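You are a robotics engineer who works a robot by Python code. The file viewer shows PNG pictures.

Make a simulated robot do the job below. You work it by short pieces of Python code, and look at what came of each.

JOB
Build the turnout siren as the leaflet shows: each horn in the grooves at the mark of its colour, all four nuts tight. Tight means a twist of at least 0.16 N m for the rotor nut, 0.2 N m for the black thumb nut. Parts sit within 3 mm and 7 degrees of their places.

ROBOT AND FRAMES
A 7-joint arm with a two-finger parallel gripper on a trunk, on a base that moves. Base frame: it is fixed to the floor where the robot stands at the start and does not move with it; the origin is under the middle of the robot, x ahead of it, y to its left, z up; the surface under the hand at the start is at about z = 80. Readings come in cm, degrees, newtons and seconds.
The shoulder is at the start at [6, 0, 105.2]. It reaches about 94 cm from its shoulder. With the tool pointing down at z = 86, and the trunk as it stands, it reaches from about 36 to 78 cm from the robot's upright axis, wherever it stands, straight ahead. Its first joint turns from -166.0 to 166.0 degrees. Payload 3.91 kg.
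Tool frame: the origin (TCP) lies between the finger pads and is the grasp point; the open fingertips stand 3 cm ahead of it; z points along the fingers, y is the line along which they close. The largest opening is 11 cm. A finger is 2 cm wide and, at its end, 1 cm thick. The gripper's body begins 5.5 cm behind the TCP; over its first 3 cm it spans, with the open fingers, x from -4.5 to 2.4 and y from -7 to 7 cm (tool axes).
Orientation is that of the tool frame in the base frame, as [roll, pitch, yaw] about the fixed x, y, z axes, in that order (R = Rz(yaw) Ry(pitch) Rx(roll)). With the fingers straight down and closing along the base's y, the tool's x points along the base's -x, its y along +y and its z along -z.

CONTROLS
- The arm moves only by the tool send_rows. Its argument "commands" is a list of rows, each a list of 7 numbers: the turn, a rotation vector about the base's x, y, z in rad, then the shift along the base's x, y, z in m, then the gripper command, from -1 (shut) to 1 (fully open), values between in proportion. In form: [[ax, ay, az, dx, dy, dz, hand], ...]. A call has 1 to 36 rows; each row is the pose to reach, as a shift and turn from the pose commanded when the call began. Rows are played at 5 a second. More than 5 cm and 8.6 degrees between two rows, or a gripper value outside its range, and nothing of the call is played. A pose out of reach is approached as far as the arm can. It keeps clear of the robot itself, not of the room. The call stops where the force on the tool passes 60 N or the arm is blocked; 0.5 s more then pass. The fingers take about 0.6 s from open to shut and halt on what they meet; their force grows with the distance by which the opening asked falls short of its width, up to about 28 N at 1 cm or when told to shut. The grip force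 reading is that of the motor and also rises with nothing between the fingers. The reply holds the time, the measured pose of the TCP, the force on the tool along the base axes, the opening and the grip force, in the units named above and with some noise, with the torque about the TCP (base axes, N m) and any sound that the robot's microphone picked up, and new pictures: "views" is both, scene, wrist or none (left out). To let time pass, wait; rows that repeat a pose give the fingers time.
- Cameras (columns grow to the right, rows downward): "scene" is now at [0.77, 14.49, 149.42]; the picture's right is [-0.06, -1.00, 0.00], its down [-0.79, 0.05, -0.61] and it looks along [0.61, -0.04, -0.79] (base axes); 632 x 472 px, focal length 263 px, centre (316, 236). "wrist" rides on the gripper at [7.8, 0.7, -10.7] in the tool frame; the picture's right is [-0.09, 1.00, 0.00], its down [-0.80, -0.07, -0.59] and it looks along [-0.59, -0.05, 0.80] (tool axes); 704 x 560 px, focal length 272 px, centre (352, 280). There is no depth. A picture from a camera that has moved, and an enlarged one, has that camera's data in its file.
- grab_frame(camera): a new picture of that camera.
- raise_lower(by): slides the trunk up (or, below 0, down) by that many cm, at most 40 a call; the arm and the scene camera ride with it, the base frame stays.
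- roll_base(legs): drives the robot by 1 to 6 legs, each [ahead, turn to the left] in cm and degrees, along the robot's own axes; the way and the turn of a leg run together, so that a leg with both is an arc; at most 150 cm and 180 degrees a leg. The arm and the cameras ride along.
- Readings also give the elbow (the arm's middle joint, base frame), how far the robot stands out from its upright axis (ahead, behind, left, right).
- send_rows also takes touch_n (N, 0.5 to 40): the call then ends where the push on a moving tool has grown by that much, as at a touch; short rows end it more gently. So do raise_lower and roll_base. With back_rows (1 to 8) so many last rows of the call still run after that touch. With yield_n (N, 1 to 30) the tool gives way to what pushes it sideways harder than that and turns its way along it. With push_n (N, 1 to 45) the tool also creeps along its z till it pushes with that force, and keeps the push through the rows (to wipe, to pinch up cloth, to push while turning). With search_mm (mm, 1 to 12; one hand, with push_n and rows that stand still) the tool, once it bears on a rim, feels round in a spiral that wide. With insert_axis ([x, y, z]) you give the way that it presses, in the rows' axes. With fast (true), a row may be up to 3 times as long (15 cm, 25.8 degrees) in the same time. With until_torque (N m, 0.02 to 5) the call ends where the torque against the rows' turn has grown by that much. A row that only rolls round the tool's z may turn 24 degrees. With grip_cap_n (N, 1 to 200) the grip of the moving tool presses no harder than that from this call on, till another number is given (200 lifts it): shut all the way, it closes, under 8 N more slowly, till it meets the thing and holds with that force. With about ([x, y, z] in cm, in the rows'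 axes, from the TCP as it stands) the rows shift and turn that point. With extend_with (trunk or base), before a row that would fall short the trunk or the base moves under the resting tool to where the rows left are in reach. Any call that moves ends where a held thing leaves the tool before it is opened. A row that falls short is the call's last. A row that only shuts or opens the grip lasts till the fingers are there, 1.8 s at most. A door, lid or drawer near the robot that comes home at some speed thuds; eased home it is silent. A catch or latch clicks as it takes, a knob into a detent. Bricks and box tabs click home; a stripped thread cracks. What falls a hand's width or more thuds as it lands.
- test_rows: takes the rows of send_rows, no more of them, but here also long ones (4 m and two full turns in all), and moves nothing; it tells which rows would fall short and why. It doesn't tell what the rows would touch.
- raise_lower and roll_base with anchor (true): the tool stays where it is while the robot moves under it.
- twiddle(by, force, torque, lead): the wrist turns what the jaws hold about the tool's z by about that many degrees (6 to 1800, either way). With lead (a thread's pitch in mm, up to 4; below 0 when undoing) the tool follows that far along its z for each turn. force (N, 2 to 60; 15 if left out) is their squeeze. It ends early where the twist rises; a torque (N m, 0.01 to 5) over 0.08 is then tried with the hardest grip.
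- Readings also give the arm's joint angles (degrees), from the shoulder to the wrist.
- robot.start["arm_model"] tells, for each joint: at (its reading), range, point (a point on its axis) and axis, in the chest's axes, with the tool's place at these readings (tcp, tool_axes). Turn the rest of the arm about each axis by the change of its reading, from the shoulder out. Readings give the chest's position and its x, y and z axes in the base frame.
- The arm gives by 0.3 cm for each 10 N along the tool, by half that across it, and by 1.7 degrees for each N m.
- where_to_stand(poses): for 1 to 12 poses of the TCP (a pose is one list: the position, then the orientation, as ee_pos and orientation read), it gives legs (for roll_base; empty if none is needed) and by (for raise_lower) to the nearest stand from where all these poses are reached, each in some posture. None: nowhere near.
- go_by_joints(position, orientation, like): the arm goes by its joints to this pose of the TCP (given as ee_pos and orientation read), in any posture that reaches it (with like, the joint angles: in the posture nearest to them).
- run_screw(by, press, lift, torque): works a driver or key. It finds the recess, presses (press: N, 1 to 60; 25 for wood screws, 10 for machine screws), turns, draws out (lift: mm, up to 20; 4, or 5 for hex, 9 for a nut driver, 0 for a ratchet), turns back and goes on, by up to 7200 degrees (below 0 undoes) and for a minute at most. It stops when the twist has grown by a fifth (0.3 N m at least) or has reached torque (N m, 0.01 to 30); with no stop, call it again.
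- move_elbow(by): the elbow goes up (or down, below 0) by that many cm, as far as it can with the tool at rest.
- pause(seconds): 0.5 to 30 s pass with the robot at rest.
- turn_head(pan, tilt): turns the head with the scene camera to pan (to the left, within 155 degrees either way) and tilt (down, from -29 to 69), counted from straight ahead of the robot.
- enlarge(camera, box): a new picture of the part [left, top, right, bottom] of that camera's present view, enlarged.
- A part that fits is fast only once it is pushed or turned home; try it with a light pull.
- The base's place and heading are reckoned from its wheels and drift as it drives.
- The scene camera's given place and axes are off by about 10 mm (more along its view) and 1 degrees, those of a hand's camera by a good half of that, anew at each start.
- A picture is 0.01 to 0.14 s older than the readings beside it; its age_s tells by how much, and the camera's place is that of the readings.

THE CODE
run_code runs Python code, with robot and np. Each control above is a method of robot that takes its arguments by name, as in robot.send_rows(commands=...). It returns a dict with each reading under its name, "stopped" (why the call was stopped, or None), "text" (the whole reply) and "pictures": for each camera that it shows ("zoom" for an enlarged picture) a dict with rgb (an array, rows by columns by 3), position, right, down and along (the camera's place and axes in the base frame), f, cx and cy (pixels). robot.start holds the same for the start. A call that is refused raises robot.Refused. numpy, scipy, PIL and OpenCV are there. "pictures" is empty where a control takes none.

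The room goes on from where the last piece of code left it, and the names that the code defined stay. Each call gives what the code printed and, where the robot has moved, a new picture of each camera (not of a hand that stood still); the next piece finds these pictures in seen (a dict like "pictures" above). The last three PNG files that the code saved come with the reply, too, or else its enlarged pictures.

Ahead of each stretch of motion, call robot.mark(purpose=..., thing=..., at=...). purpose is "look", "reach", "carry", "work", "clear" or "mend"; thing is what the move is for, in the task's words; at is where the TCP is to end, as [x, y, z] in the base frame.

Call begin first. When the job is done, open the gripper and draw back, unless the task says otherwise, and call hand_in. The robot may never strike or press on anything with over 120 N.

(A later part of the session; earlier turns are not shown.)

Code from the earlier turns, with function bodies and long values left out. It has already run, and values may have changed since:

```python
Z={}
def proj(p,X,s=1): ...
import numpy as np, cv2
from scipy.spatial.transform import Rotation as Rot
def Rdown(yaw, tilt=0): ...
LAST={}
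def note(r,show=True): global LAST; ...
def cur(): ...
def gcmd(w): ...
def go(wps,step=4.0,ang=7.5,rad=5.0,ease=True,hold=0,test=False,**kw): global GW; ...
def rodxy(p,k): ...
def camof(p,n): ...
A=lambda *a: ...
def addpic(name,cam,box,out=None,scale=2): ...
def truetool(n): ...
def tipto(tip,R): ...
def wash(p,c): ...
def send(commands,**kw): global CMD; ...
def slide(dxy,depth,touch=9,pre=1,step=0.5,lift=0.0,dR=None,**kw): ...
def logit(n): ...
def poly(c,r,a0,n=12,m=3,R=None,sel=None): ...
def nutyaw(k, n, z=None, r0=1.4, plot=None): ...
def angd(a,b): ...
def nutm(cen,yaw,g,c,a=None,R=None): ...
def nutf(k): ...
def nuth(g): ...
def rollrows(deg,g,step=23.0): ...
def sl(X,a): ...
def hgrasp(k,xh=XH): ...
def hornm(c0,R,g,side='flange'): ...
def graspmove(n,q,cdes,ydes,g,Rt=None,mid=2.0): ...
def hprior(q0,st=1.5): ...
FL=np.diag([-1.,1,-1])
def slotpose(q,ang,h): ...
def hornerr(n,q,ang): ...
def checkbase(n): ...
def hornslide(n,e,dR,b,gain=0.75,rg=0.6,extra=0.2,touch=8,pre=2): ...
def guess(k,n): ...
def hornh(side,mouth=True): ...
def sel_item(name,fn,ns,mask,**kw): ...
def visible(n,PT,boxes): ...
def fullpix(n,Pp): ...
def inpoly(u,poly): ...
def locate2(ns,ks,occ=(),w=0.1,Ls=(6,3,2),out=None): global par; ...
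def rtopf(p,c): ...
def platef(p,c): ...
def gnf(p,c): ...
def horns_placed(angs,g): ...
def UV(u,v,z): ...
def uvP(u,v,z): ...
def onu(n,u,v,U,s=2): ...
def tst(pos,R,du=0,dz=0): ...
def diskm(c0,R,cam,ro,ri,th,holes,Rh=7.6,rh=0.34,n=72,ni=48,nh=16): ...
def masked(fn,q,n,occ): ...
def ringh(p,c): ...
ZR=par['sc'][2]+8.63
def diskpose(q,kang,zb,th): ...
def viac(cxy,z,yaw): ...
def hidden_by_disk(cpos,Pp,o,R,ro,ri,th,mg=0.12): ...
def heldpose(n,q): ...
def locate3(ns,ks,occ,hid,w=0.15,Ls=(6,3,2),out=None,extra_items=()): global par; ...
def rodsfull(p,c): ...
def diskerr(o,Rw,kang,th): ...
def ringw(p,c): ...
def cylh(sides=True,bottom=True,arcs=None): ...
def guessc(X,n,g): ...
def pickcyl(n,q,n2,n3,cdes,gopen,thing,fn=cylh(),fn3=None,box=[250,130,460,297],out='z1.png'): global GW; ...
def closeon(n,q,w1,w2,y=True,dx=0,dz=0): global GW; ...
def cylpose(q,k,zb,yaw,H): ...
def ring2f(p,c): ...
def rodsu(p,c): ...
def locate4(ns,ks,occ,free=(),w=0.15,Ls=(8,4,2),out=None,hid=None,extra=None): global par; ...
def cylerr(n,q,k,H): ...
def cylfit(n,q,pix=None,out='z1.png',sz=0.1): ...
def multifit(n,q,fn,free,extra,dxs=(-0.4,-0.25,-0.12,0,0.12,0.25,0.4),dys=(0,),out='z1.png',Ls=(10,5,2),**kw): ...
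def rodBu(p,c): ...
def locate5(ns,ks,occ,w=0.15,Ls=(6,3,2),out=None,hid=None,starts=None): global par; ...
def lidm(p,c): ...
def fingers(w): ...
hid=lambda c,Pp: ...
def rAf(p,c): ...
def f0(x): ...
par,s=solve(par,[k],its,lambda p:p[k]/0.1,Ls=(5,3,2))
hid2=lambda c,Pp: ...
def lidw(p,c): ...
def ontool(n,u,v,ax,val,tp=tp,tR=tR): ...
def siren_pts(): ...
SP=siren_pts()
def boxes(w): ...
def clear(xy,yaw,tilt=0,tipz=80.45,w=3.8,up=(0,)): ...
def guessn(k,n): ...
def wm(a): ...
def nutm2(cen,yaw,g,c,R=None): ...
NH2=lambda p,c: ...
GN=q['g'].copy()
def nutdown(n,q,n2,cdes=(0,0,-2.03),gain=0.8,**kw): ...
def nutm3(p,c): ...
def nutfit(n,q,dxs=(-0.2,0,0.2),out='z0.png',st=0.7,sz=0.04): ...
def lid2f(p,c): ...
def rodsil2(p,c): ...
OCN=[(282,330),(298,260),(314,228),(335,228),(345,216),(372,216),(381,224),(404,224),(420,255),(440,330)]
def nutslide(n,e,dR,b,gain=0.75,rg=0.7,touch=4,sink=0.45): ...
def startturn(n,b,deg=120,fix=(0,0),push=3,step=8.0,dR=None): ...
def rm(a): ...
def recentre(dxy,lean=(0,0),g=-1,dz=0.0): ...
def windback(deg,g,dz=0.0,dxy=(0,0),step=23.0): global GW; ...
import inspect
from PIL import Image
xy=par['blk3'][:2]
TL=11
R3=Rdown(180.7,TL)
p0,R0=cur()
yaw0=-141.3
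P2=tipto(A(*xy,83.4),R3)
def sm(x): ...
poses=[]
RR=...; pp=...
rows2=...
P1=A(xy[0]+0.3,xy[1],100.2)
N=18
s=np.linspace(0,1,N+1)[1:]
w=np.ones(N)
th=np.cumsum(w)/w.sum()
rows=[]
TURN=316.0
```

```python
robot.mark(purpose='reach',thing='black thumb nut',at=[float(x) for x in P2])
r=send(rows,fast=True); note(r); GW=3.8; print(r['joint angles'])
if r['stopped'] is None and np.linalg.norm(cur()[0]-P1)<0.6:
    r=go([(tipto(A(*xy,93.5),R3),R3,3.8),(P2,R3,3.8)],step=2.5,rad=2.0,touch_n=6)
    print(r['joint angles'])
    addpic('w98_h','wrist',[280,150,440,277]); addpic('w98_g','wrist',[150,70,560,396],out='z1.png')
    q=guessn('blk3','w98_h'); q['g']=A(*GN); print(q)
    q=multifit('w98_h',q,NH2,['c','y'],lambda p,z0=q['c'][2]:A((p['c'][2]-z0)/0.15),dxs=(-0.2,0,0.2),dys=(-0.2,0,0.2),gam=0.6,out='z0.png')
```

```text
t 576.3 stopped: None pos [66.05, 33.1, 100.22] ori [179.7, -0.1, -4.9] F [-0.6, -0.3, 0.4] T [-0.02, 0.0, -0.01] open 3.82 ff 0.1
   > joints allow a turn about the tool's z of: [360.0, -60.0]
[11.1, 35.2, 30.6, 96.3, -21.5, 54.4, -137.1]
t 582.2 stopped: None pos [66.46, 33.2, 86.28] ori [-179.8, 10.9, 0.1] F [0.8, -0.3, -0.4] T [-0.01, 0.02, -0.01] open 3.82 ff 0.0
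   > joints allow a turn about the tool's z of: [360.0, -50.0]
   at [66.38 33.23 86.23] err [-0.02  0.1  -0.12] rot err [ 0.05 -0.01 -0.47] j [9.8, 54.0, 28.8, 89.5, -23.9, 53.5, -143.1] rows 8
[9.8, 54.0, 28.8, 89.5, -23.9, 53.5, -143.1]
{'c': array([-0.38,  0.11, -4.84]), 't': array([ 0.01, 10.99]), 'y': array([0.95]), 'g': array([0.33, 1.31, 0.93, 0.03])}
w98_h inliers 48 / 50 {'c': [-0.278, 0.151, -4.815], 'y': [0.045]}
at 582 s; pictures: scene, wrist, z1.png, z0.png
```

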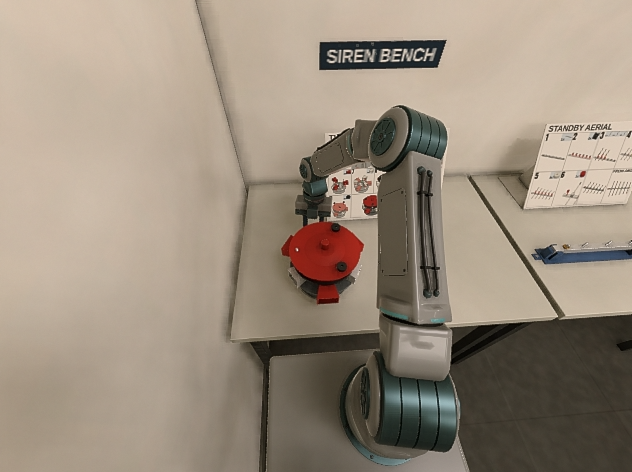

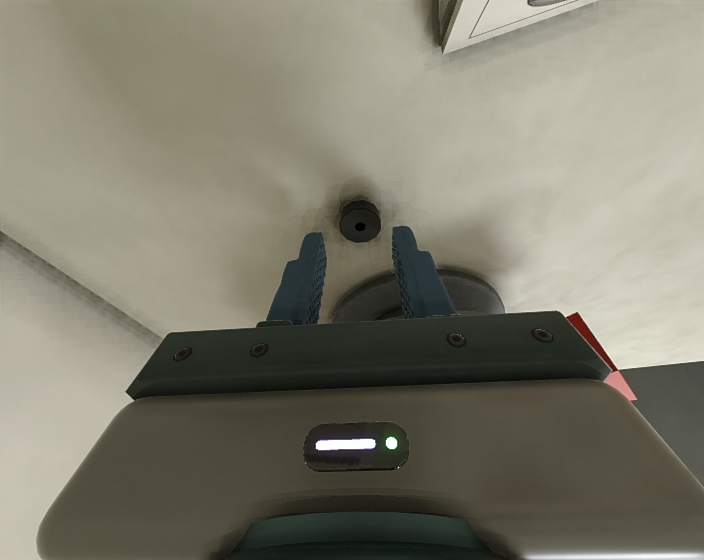

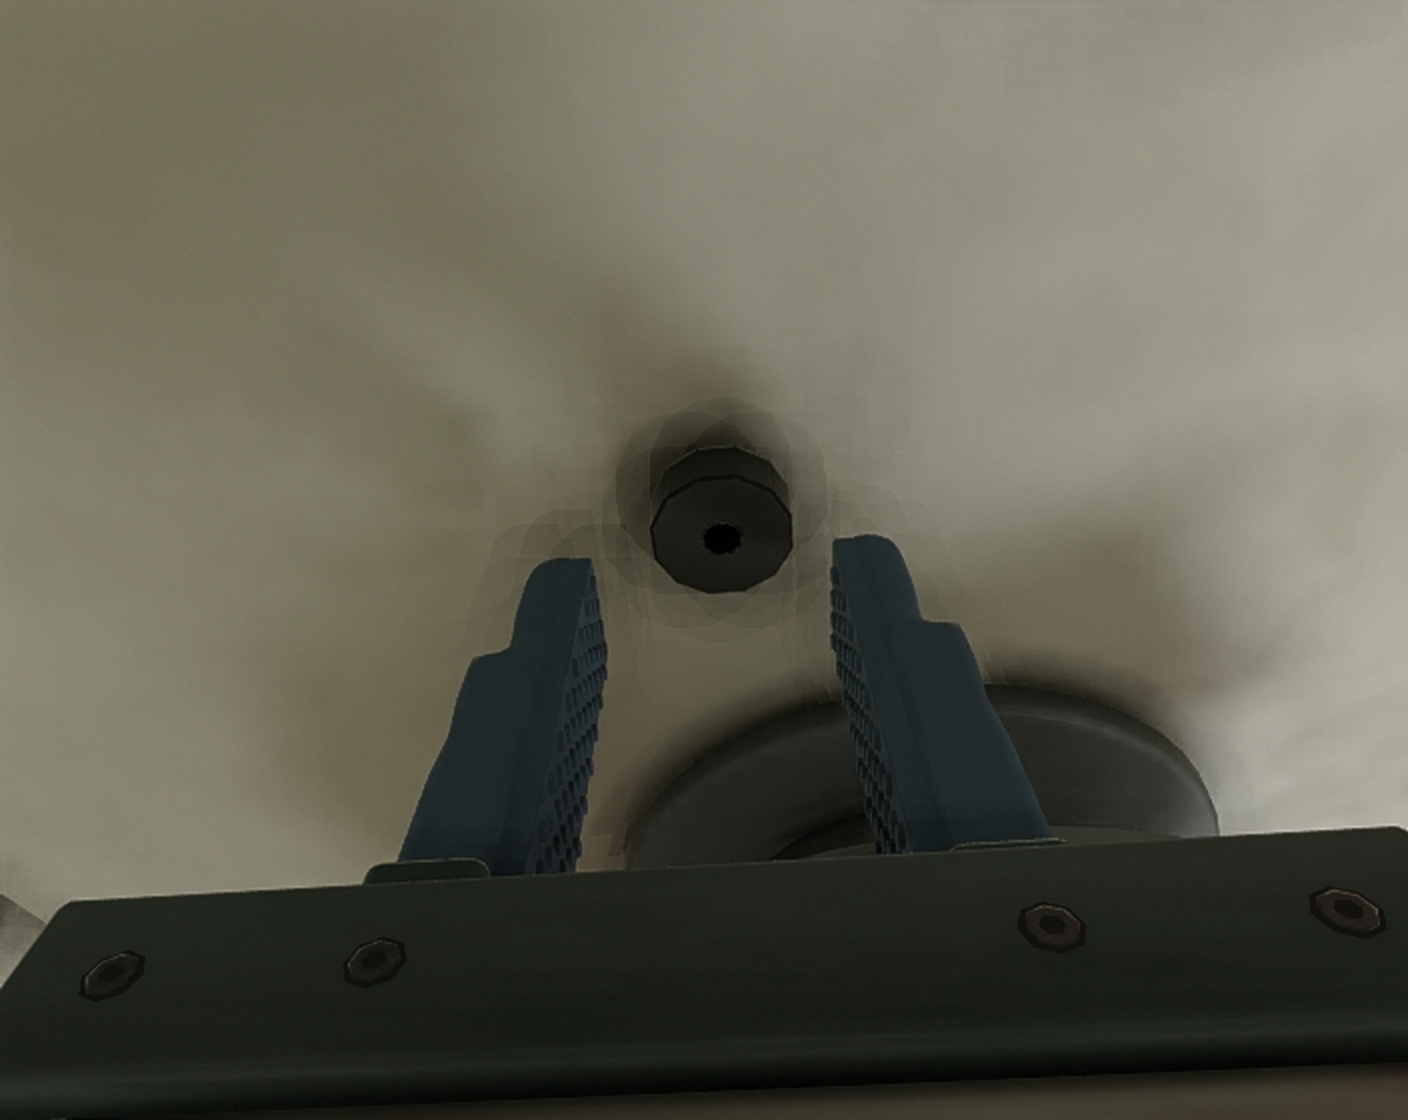

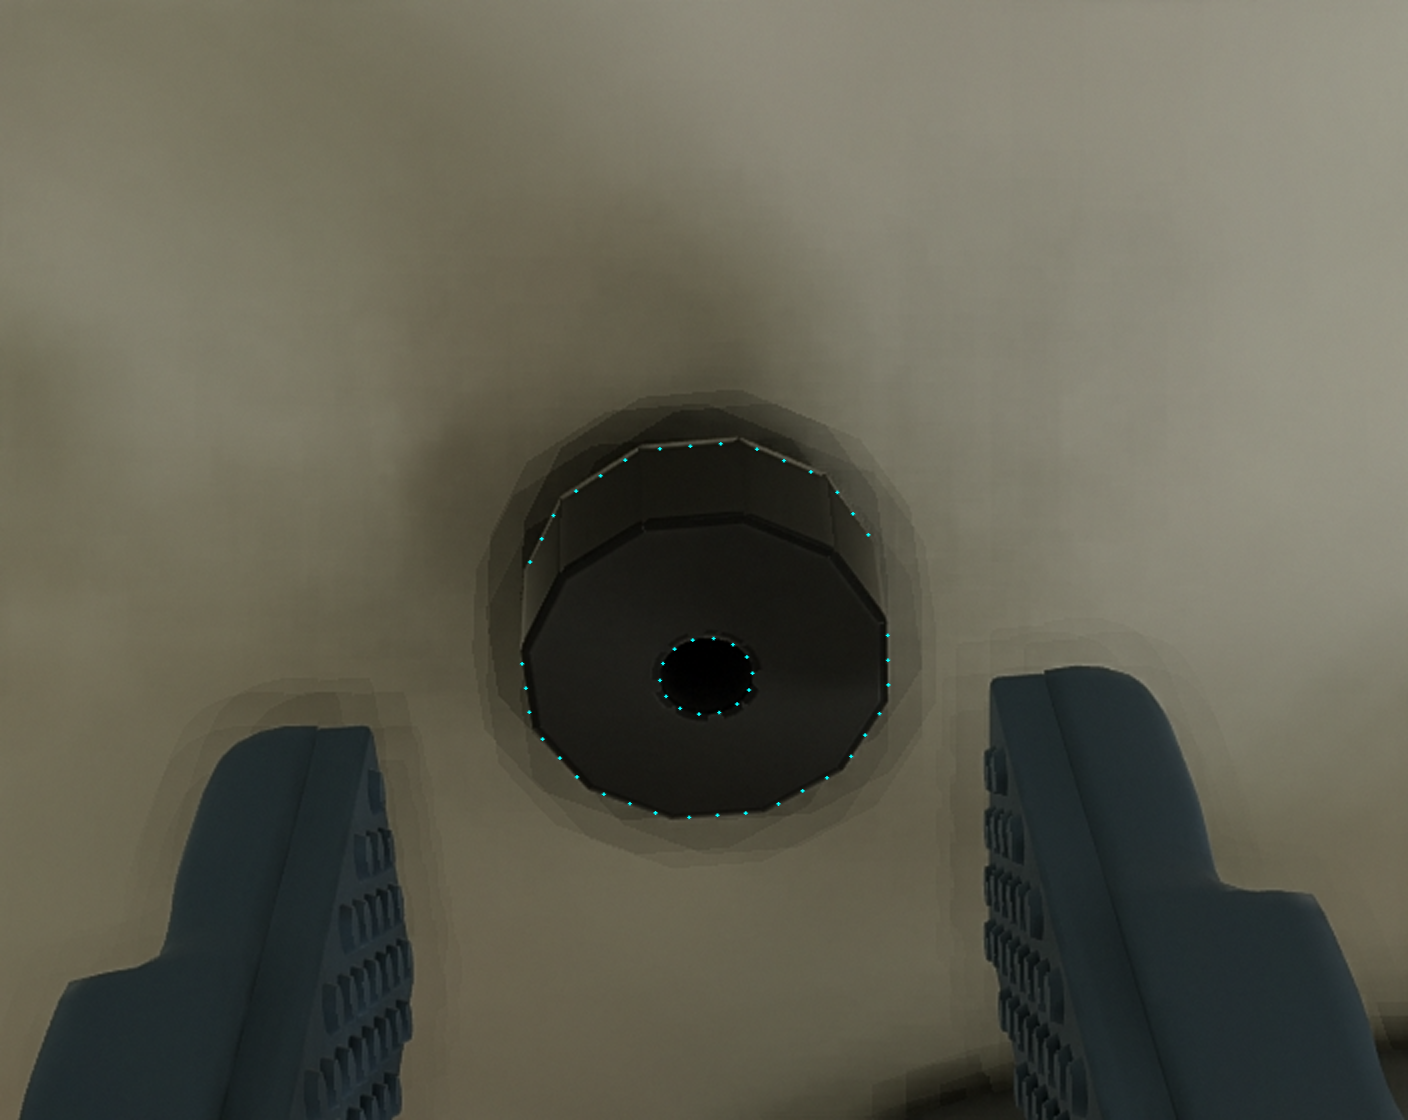

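```python
q=nutdown('w98_h',q,'w99_h',cdes=(0.12,0,-2.1),gain=0.6,touch_n=4)
print(q, cur()[0]); 
tp,tR=truetool('w99_h'); print('nut top by tool', tp+tR@q['c'])
```

```text
t 583.7 stopped: None pos [66.31, 33.01, 83.56] ori [-179.8, 10.5, 0.1] F [0.2, -0.6, 0.8] T [0.02, -0.02, 0.02] open 3.62 ff 0.1
   > joints allow a turn about the tool's z of: [360.0, -50.0]
   at [66.25 33.11 83.44] err [-0.06 -0.03 -0.05] rot err [-0.03 -0.47 -0.01] j [9.2, 56.4, 27.7, 89.7, -25.2, 50.6, -142.5] rows 4
w99_h inliers 43 / 50 {'c': [0.094, 0.069, -2.144], 'y': [0.061]}
{'c': array([ 0.09,  0.07, -2.14]), 't': array([ 0.01, 10.99]), 'y': array([0.06]), 'g': array([0.33, 1.31, 0.93, 0.03]), 'fit': array([0.86])} [66.25 33.11 83.44]
nut top by tool [65.76 33.04 81.35]
at 584 s; pictures: scene, wrist, z0.png
```

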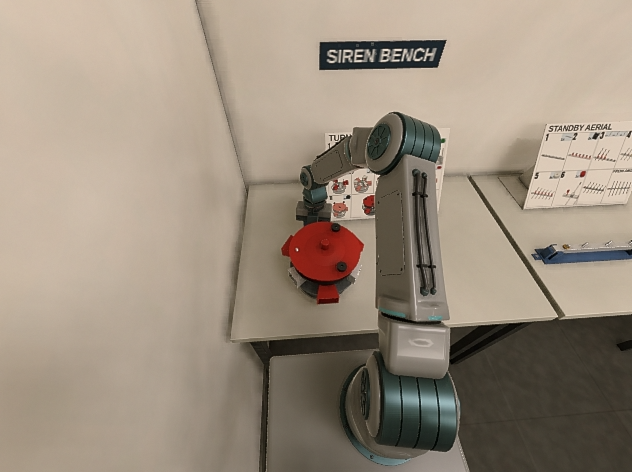

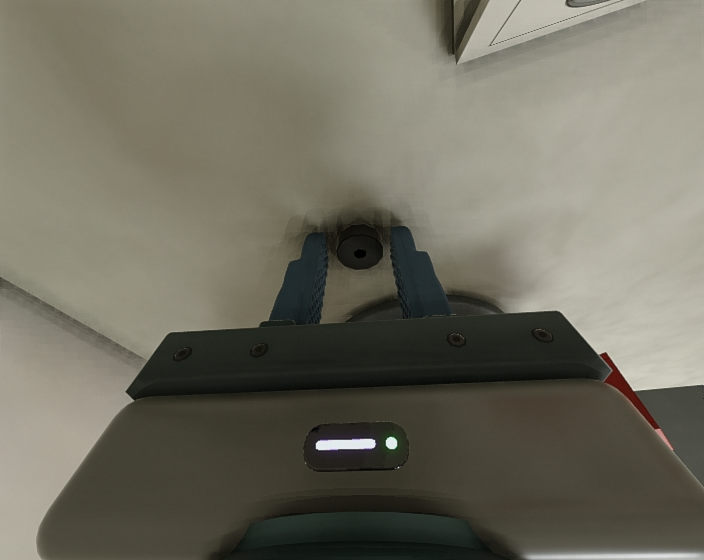

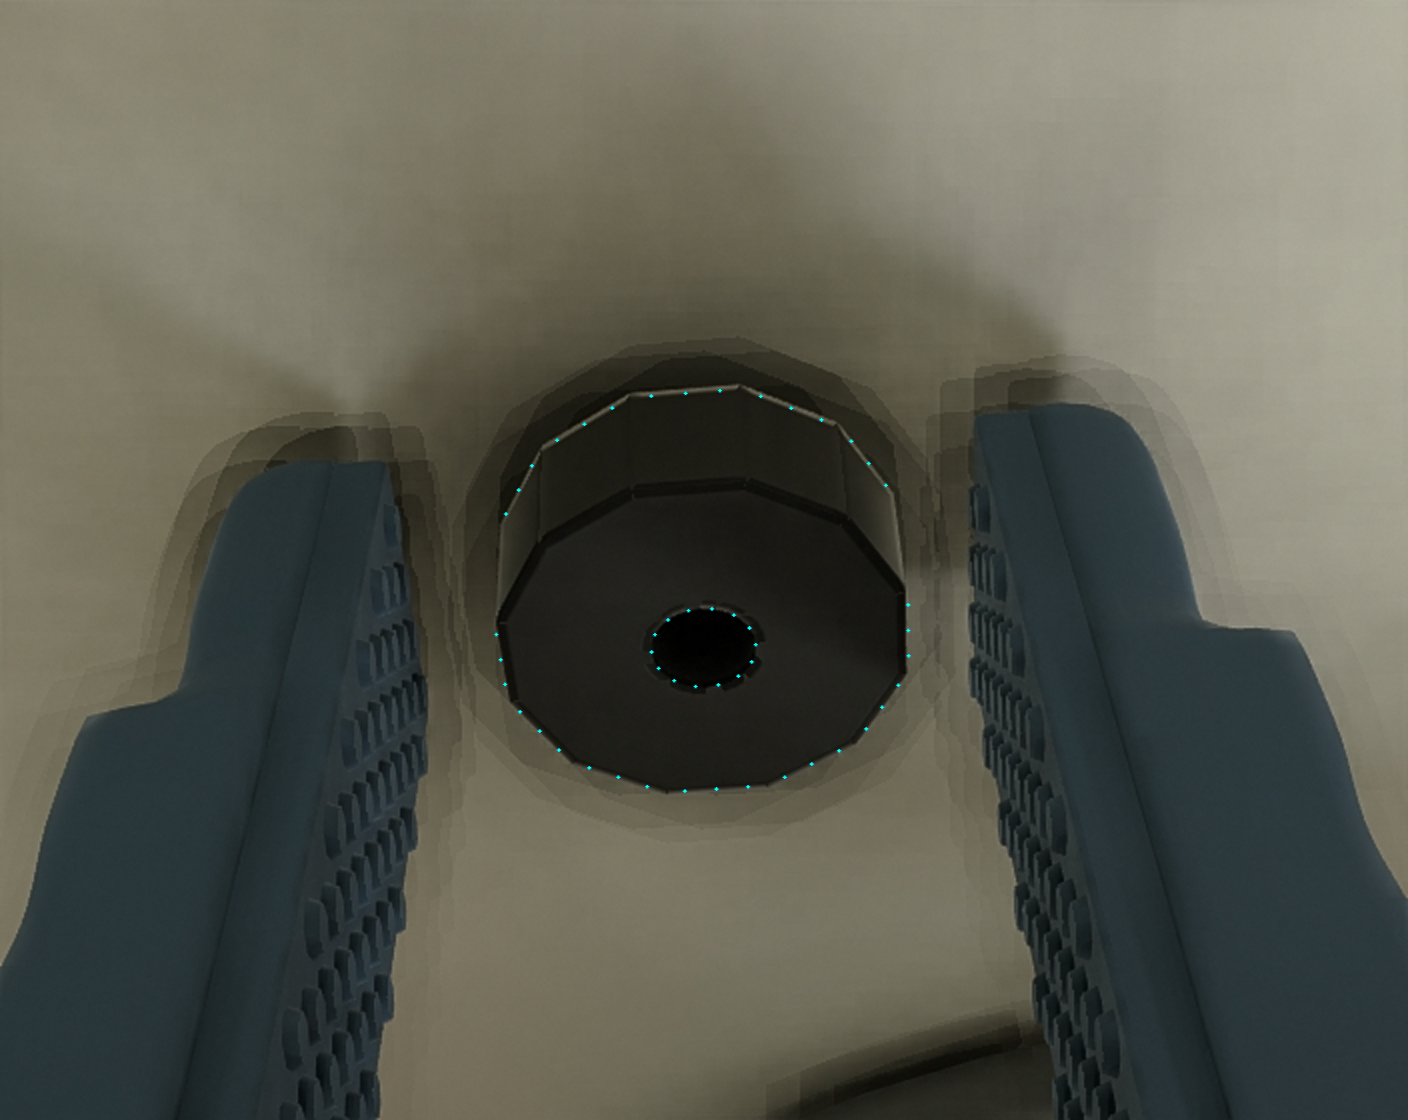

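```python
closeon('w99_h',q,3.2,2.9,dx=0,dz=-0.04)
addpic('w100_h','wrist',[280,180,440,307])
q['t']=A(0.0,10.5); q['c']=A(0.09,0.0,-2.1)
best=None
for y0 in (-7,0,7):
    q0=dict(q); q0['y']=A(y0)
    q1=nutfit('w100_h',q0,dxs=(-0.1,0,0.1),st=1.0,sz=0.06)
    if best is None or q1['fit'][0]>best['fit'][0]: best=q1
q=nutfit('w100_h',best,dxs=(0,),st=1.0,sz=0.06); print(q)
```

```text
t 584.7 stopped: None pos [66.33, 33.0, 83.58] ori [-179.9, 10.5, 0.1] F [-0.8, -0.2, 2.0] T [0.01, 0.04, 0.01] open 2.52 ff 28.4
   > mean force: [0.25, 0.01, 0.91]
   > joints allow a turn about the tool's z of: [360.0, -50.0]
w100_h inliers 34 / 36 {'c': [0.002, 0.007, -2.054], 't': [0.079, 11.728], 'y': [-0.204]}
w100_h inliers 34 / 36 {'c': [0.002, 0.007, -2.054], 't': [0.043, 11.729], 'y': [-0.306]}
w100_h inliers 34 / 36 {'c': [0.002, 0.007, -2.054], 't': [0.029, 11.734], 'y': [-0.314]}
w100_h inliers 34 / 36 {'c': [-0.007, 0.007, -2.035], 't': [0.093, 11.991], 'y': [-0.262]}
{'c': array([-0.01,  0.01, -2.03]), 't': array([ 0.09, 11.99]), 'y': array([-0.26]), 'g': array([0.33, 1.31, 0.93, 0.03]), 'fit': array([0.94])}
at 585 s; pictures: scene, wrist, z0.png
```

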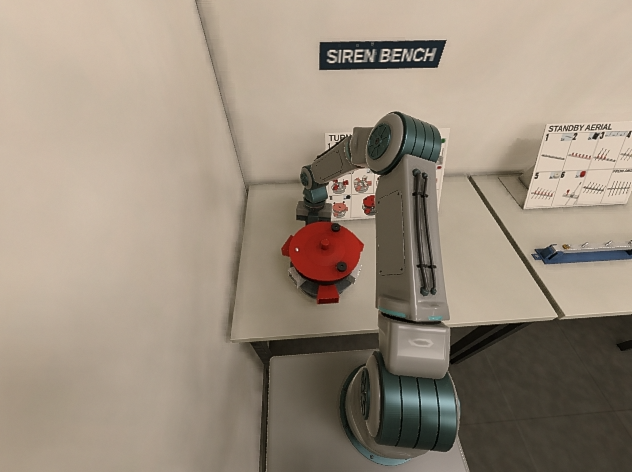

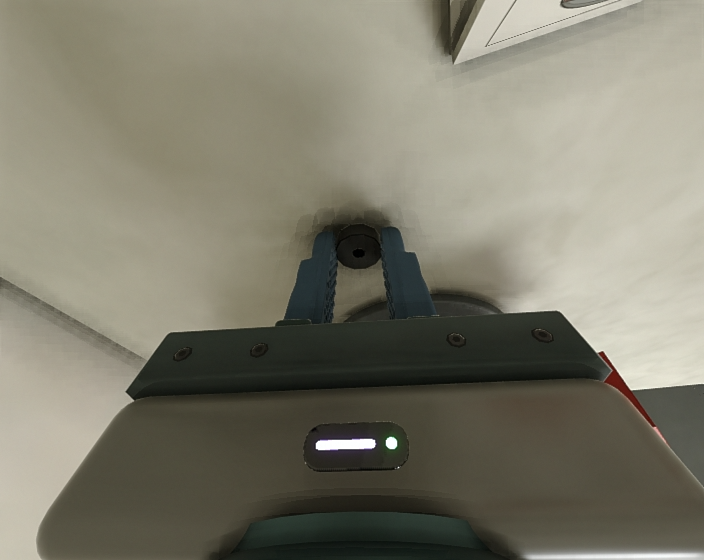

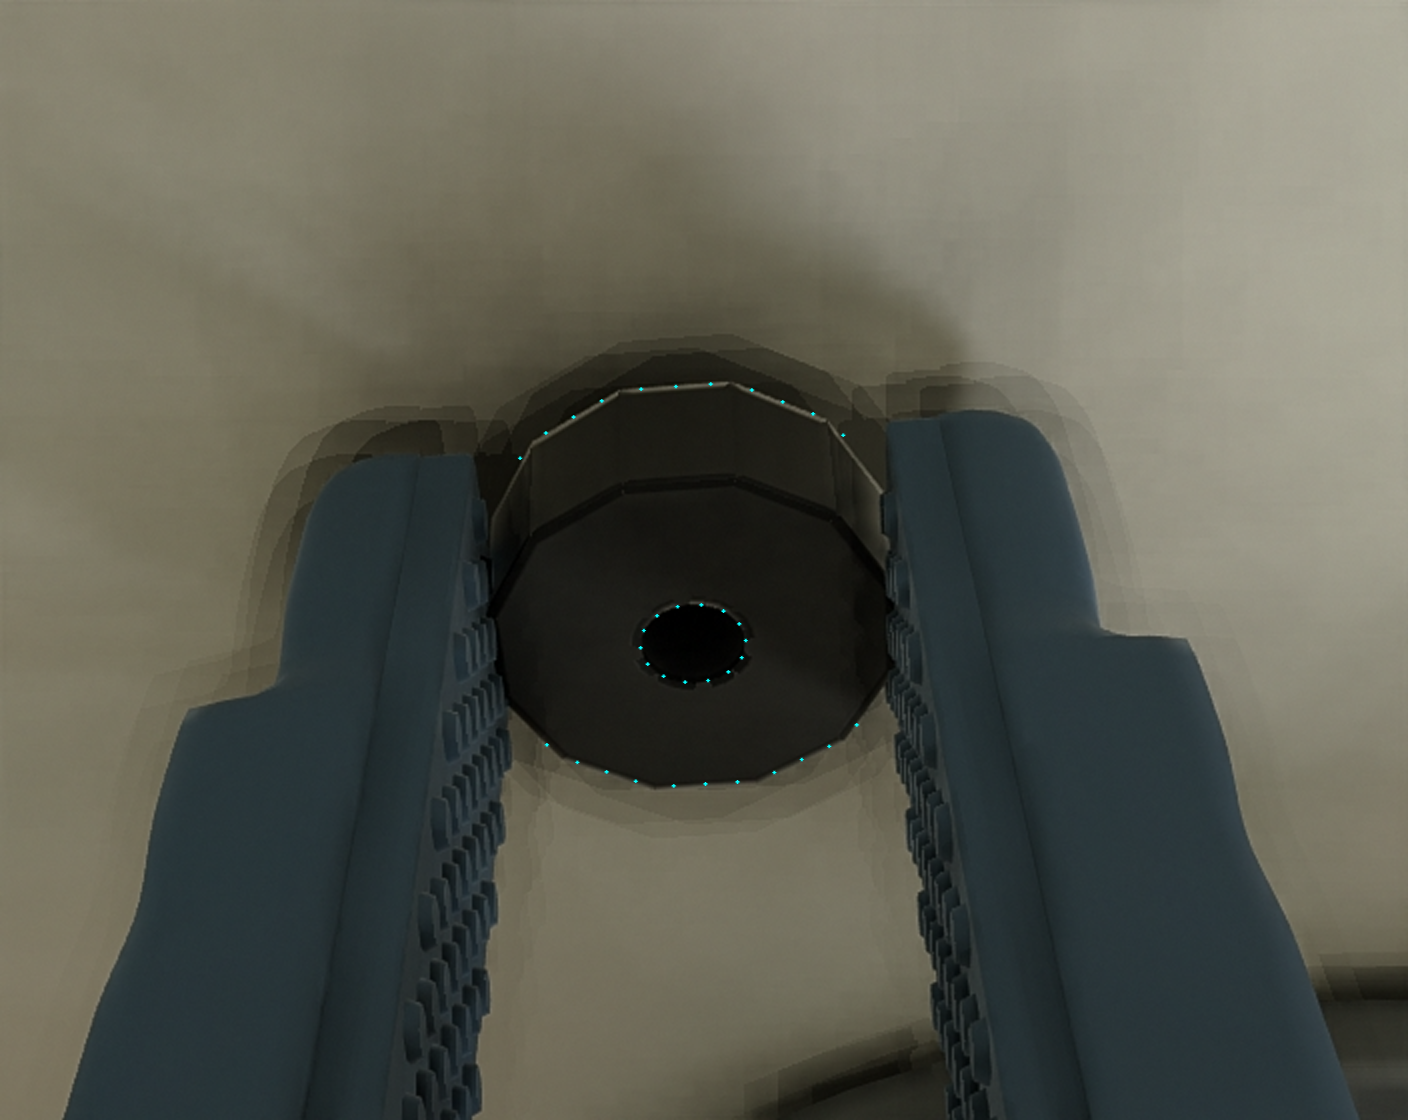

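```python
q0=dict(q); q0['t']=A(0.1,10.7); q0['c']=A(0.02,0.0,-2.08)
q=nutfit('w100_h',q0,dxs=(0,),st=0.1,sz=0.03); print(q)
p0,R0=cur()
pC,RC=cylpose(q,1,ZR+0.75,165,1.41); print(pC, np.round(RC-Rdown(165,10.7),3))
robot.mark(purpose='carry',thing='black thumb nut',at=[float(x) for x in pC])
r=go([(p0+[0.15,0,1.5],R0,0,0.5),(A(p0[0]+0.5,p0[1],100.9),R0,0,4.0),(A(pC[0],pC[1],100.9),RC,0,1.5),(pC,RC,0)],step=3.0,rad=3.0)
print(r['joint angles'])
addpic('w101_h','wrist',[280,180,440,307]); addpic('w101_g','wrist',[230,60,610,362])
locate5(['w101_g','w101_h'],('lid2',),[OCN],w=0.1,out='z1.png')
q=nutfit('w101_h',q,dxs=(0,),st=0.3,sz=0.02); print(q)
e,dR,b=cylerr('w101_h',q,1,1.41)
```

```text
w100_h inliers 29 / 36 {'c': [0.019, 0.005, -2.101], 't': [0.098, 10.751], 'y': [-0.22]}
{'c': array([ 0.02,  0.01, -2.1 ]), 't': array([ 0.1 , 10.75]), 'y': array([-0.22]), 'g': array([0.33, 1.31, 0.93, 0.03]), 'fit': array([0.81])}
[50.9  35.85 99.06] [[-0. -0. -0.]
 [ 0.  0.  0.]
 [-0. -0.  0.]]
t 588.0 stopped: None pos [50.71, 35.77, 98.93] ori [-179.5, 10.9, -14.9] F [0.2, -0.4, 0.0] T [0.01, -0.02, 0.01] open 2.52 ff 28.2
   > joints allow a turn about the tool's z of: [360.0, -100.0]
   at [50.66 35.82 98.93] err [-0.24 -0.03 -0.13] rot err [0.23 0.05 0.16] j [11.5, 25.5, 35.7, 117.5, -8.3, 48.7, -126.5] rows 14
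[11.5, 25.5, 35.7, 117.5, -8.3, 48.7, -126.5]
lid2/w101_g 29/29/33 0.11; lid2/w101_h 7/7/7 0.40
n_w101 [-0.15 -0.05 -0.06  0.04 -0.03 -0.02] [0.03 0.03 0.03 0.08 0.09 0.1 ]
w101_h inliers 28 / 36 {'c': [0.063, 0.001, -2.144], 't': [0.071, 11.192], 'y': [0.67]}
{'c': array([ 0.06,  0.  , -2.14]), 't': array([ 0.07, 11.19]), 'y': array([0.67]), 'g': array([0.33, 1.31, 0.93, 0.03]), 'fit': array([0.78])}
bore foot from rod tip [-0.15  0.12  0.58] lean [-0.44 -0.16]
at 588 s; pictures: scene, wrist, z1.png, z0.png
```

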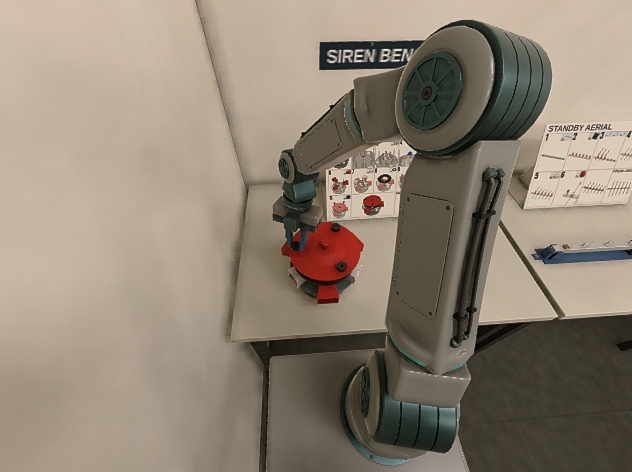

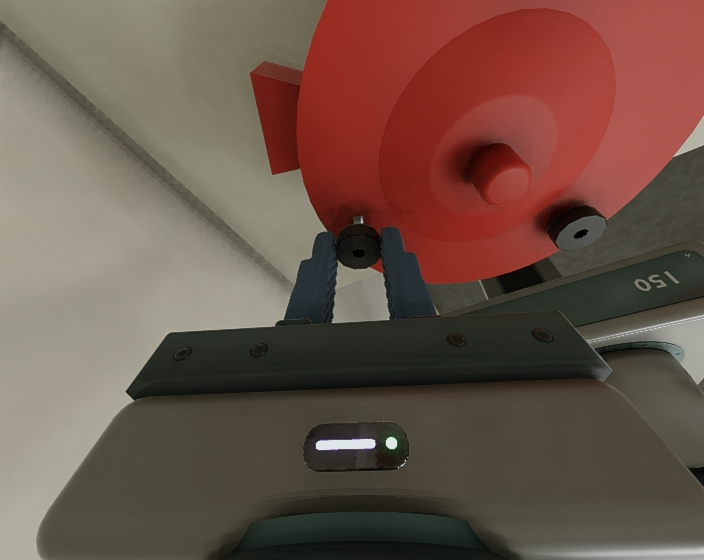

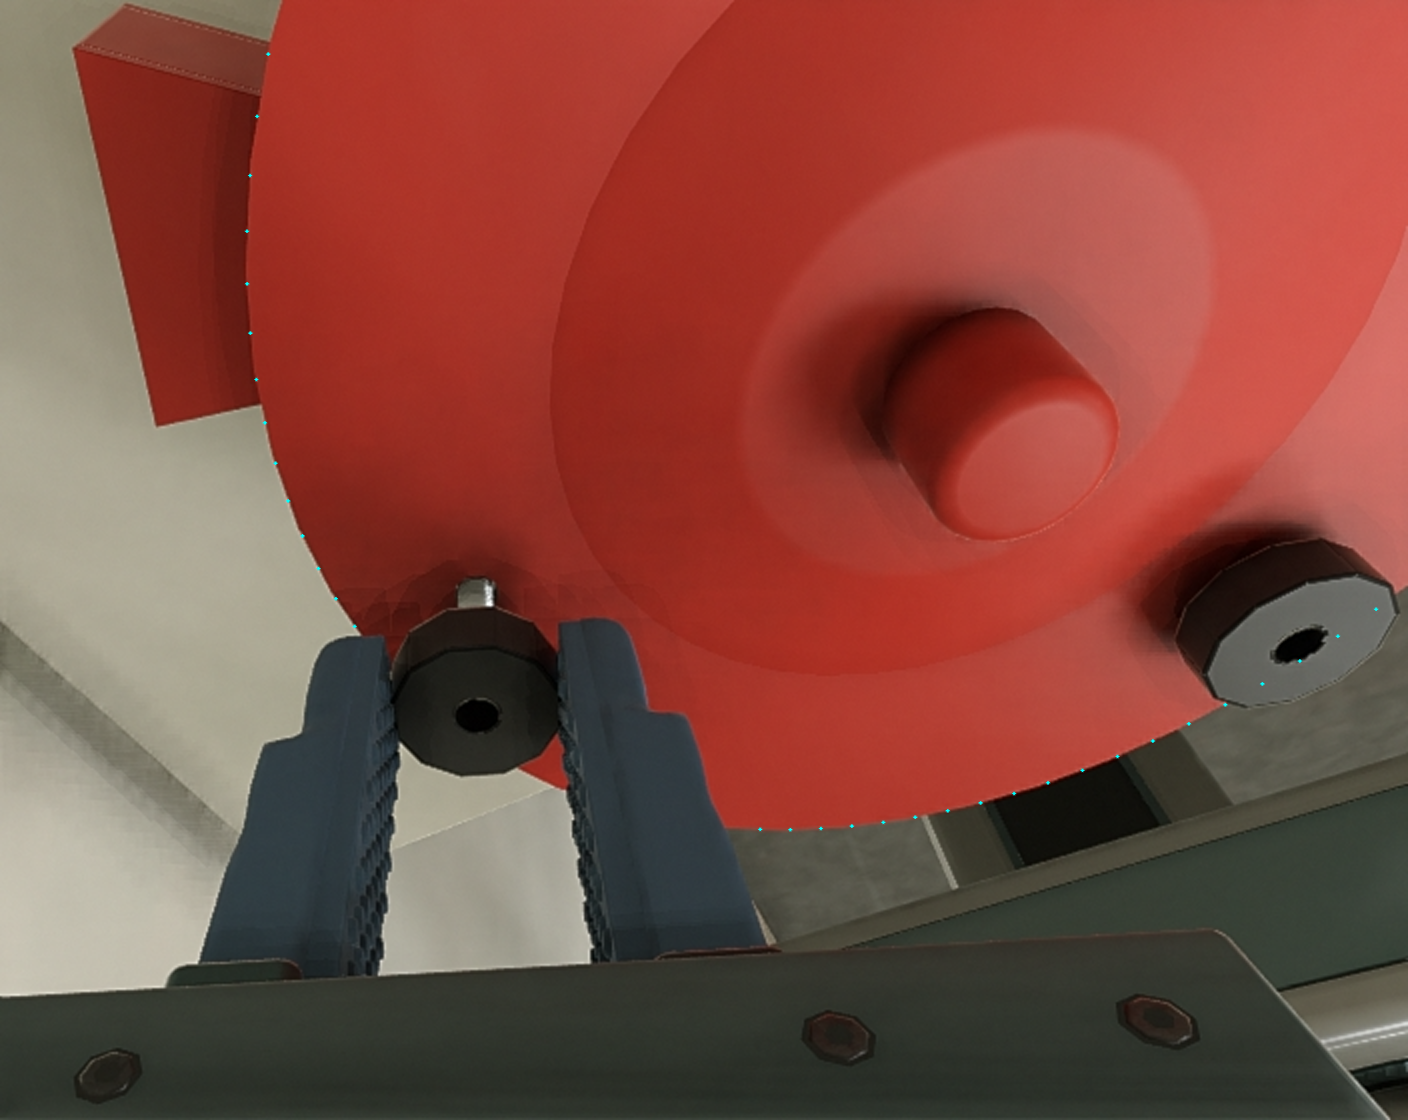

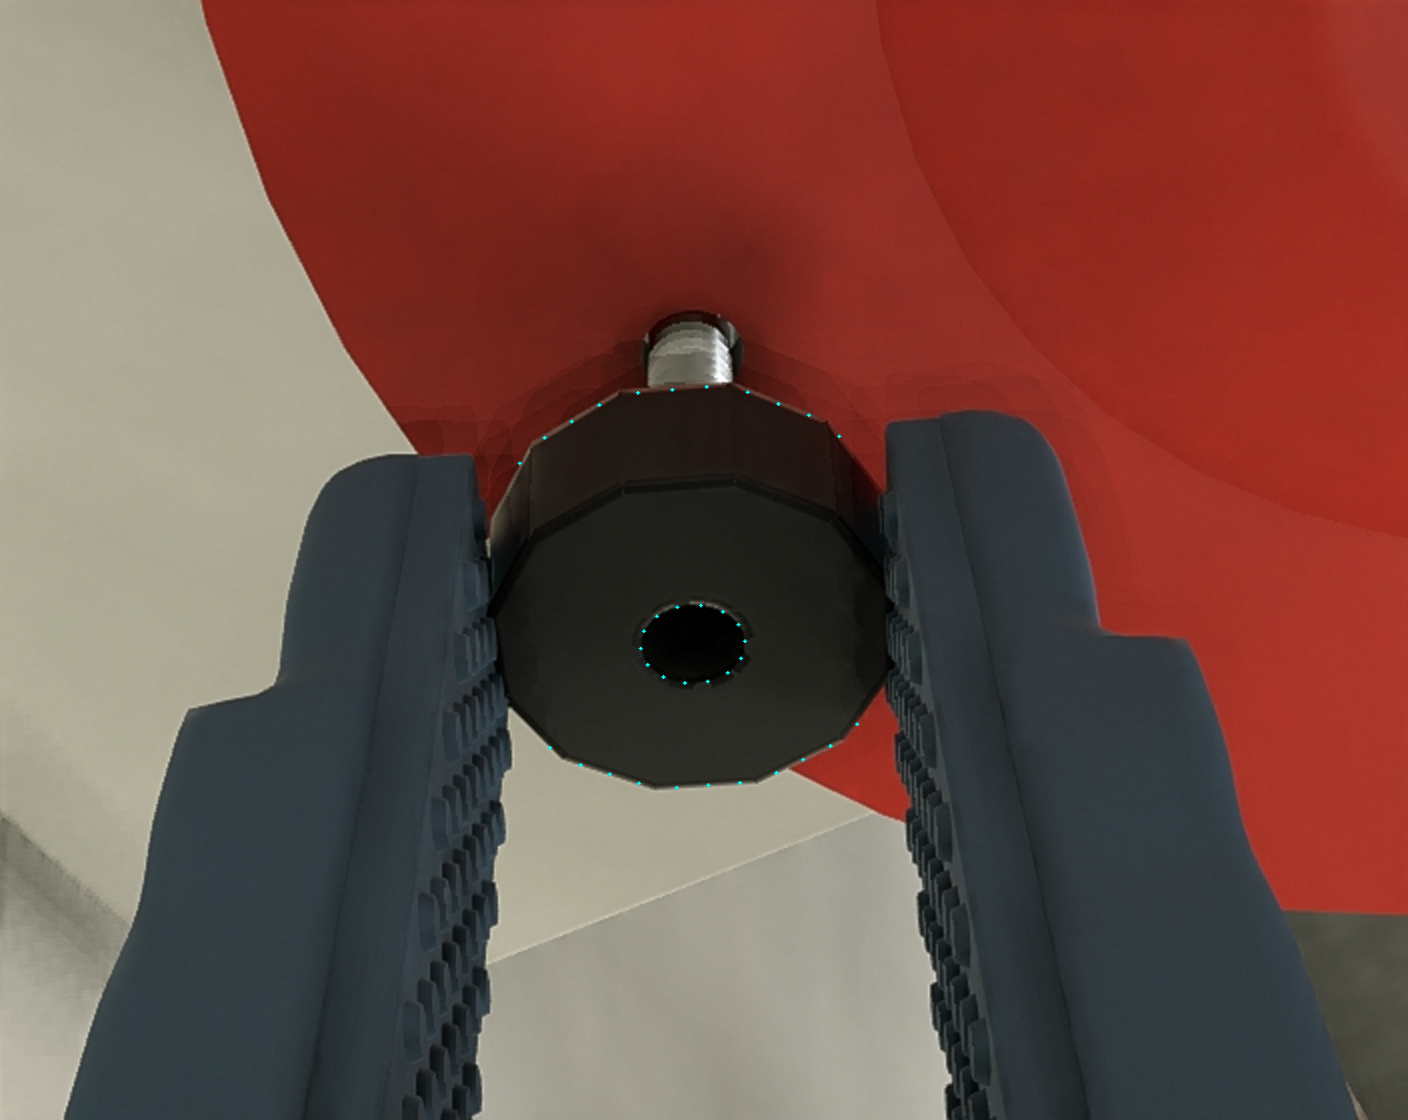

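```python
qn=dict(q); qn['c']=A(0.015,0.003,-2.085); qn['t']=A(0.1,10.8)
e,dR,b=cylerr('w101_h',qn,1,1.41)
addpic('w101_r','wrist',[335,200,385,240])
c=camof(par,'w101_r'); rx,ry=rodxy(par,1)
th=np.linspace(0,2*np.pi,24,endpoint=False)
def ring(x,y,z,r): return np.c_[x+r*np.cos(th),y+r*np.sin(th),np.full_like(th,z)]
import cv2
def over(n,c,Ps,out,sc=2):
    im=cv2.resize(Z[n]['rgb'],None,fx=sc,fy=sc,interpolation=cv2.INTER_CUBIC).copy()
    for P,col in Ps:
        for u in proj(c,P): cv2.circle(im,(int(round((u[0]+0.5)*sc-0.5)),int(round((u[1]+0.5)*sc-0.5))),2,col,-1)
    Image.fromarray(im).save(out)
over('w101_r',c,[(ring(rx,ry,94.03,0.3),(0,255,255)),(ring(rx,ry,ZR,0.3),(255,255,0)),(ring(*b,0.334),(0,255,0))],'z1.png')
addpic('s101_r','scene',[270,222,330,267],out='z2.png')
```

```text
bore foot from rod tip [-0.1   0.11  0.63] lean [-0.05 -0.24]
at 588 s; pictures: z1.png, z2.png
```

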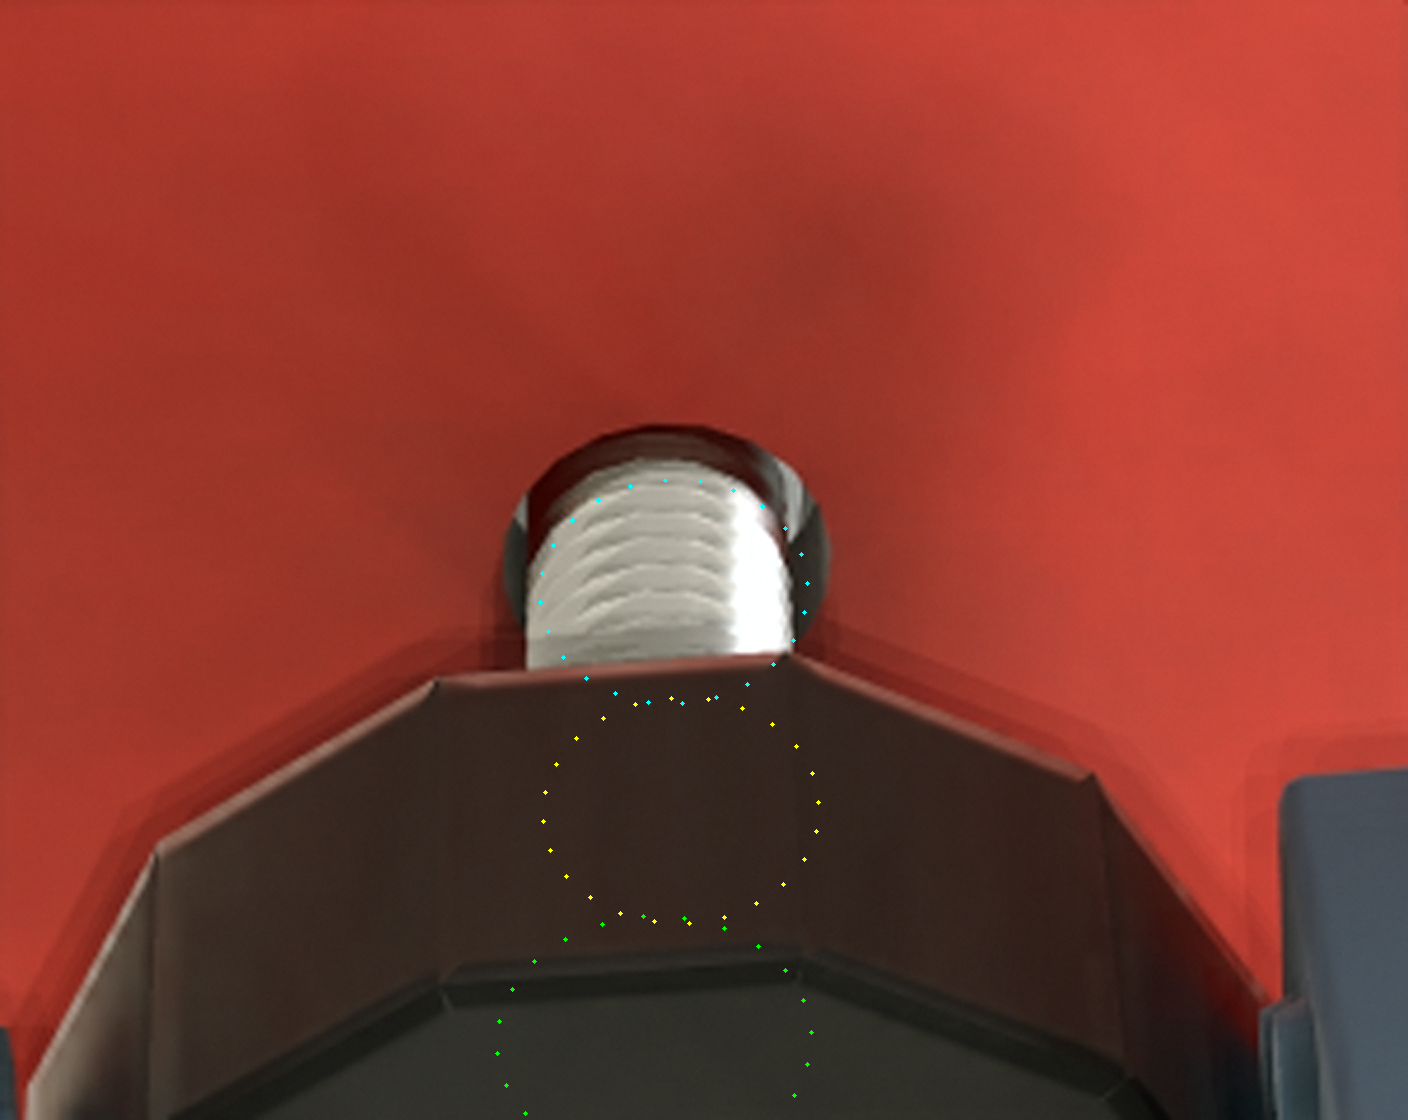

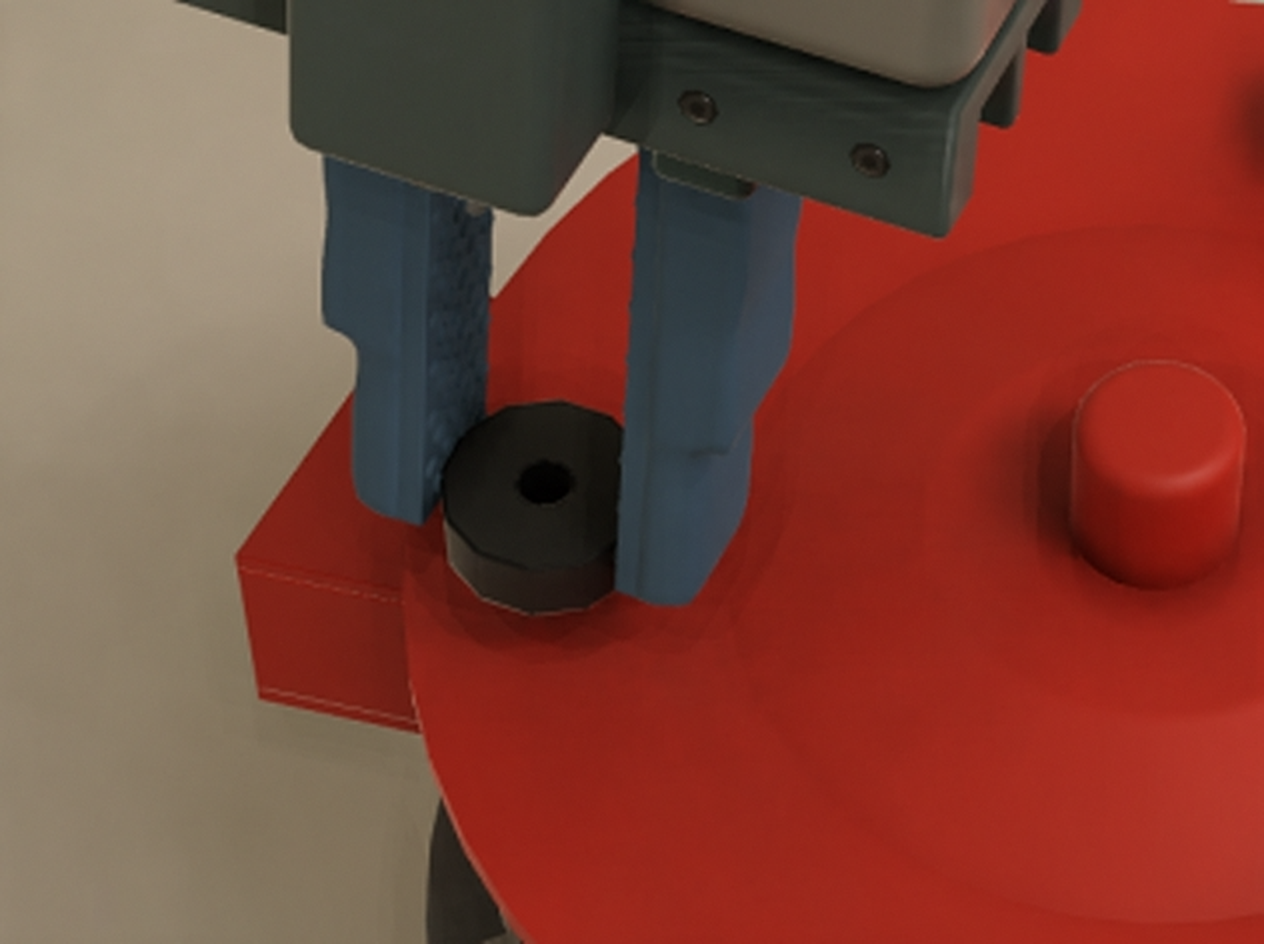

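```python
n='w97_g'; c=camof(par,n)
u0=proj(c,A(rx,ry,94.4)[None])[0]; x0,y0=int(u0[0])-30,int(u0[1])-25; sc=20
im=cv2.resize(Z[n]['rgb'][y0:y0+50,x0:x0+60],None,fx=sc,fy=sc,interpolation=cv2.INTER_CUBIC).copy()
for P,col in [(ring(rx,ry,94.03,0.365),(0,255,255)),(ring(rx,ry,ZR,0.3),(255,255,0))]:
    for u in proj(c,P): cv2.circle(im,(int(round((u[0]-x0+0.5)*sc-0.5)),int(round((u[1]-y0+0.5)*sc-0.5))),3,col,-1)
Image.fromarray(im).save('z1.png')
for d in ([0.1,0,0],[0,0.1,0],[0,0,0.1]):
    print(d,(proj(c,A(rx,ry,ZR)[None]+d)-proj(c,A(rx,ry,ZR)[None]))*sc, (proj(camof(par,'w101_r'),A(rx,ry,94.03)[None]+d)-proj(camof(par,'w101_r'),A(rx,ry,94.03)[None]))*2)
```

```text
[0.1, 0, 0] [[ 10.37 -40.55]] [[-14.43 -35.28]]
[0, 0.1, 0] [[-63.21 -27.  ]] [[-42.11  12.72]]
[0, 0, 0.1] [[-36.21  32.89]] [[ 0.82 26.19]]
at 588 s; pictures: z1.png
```

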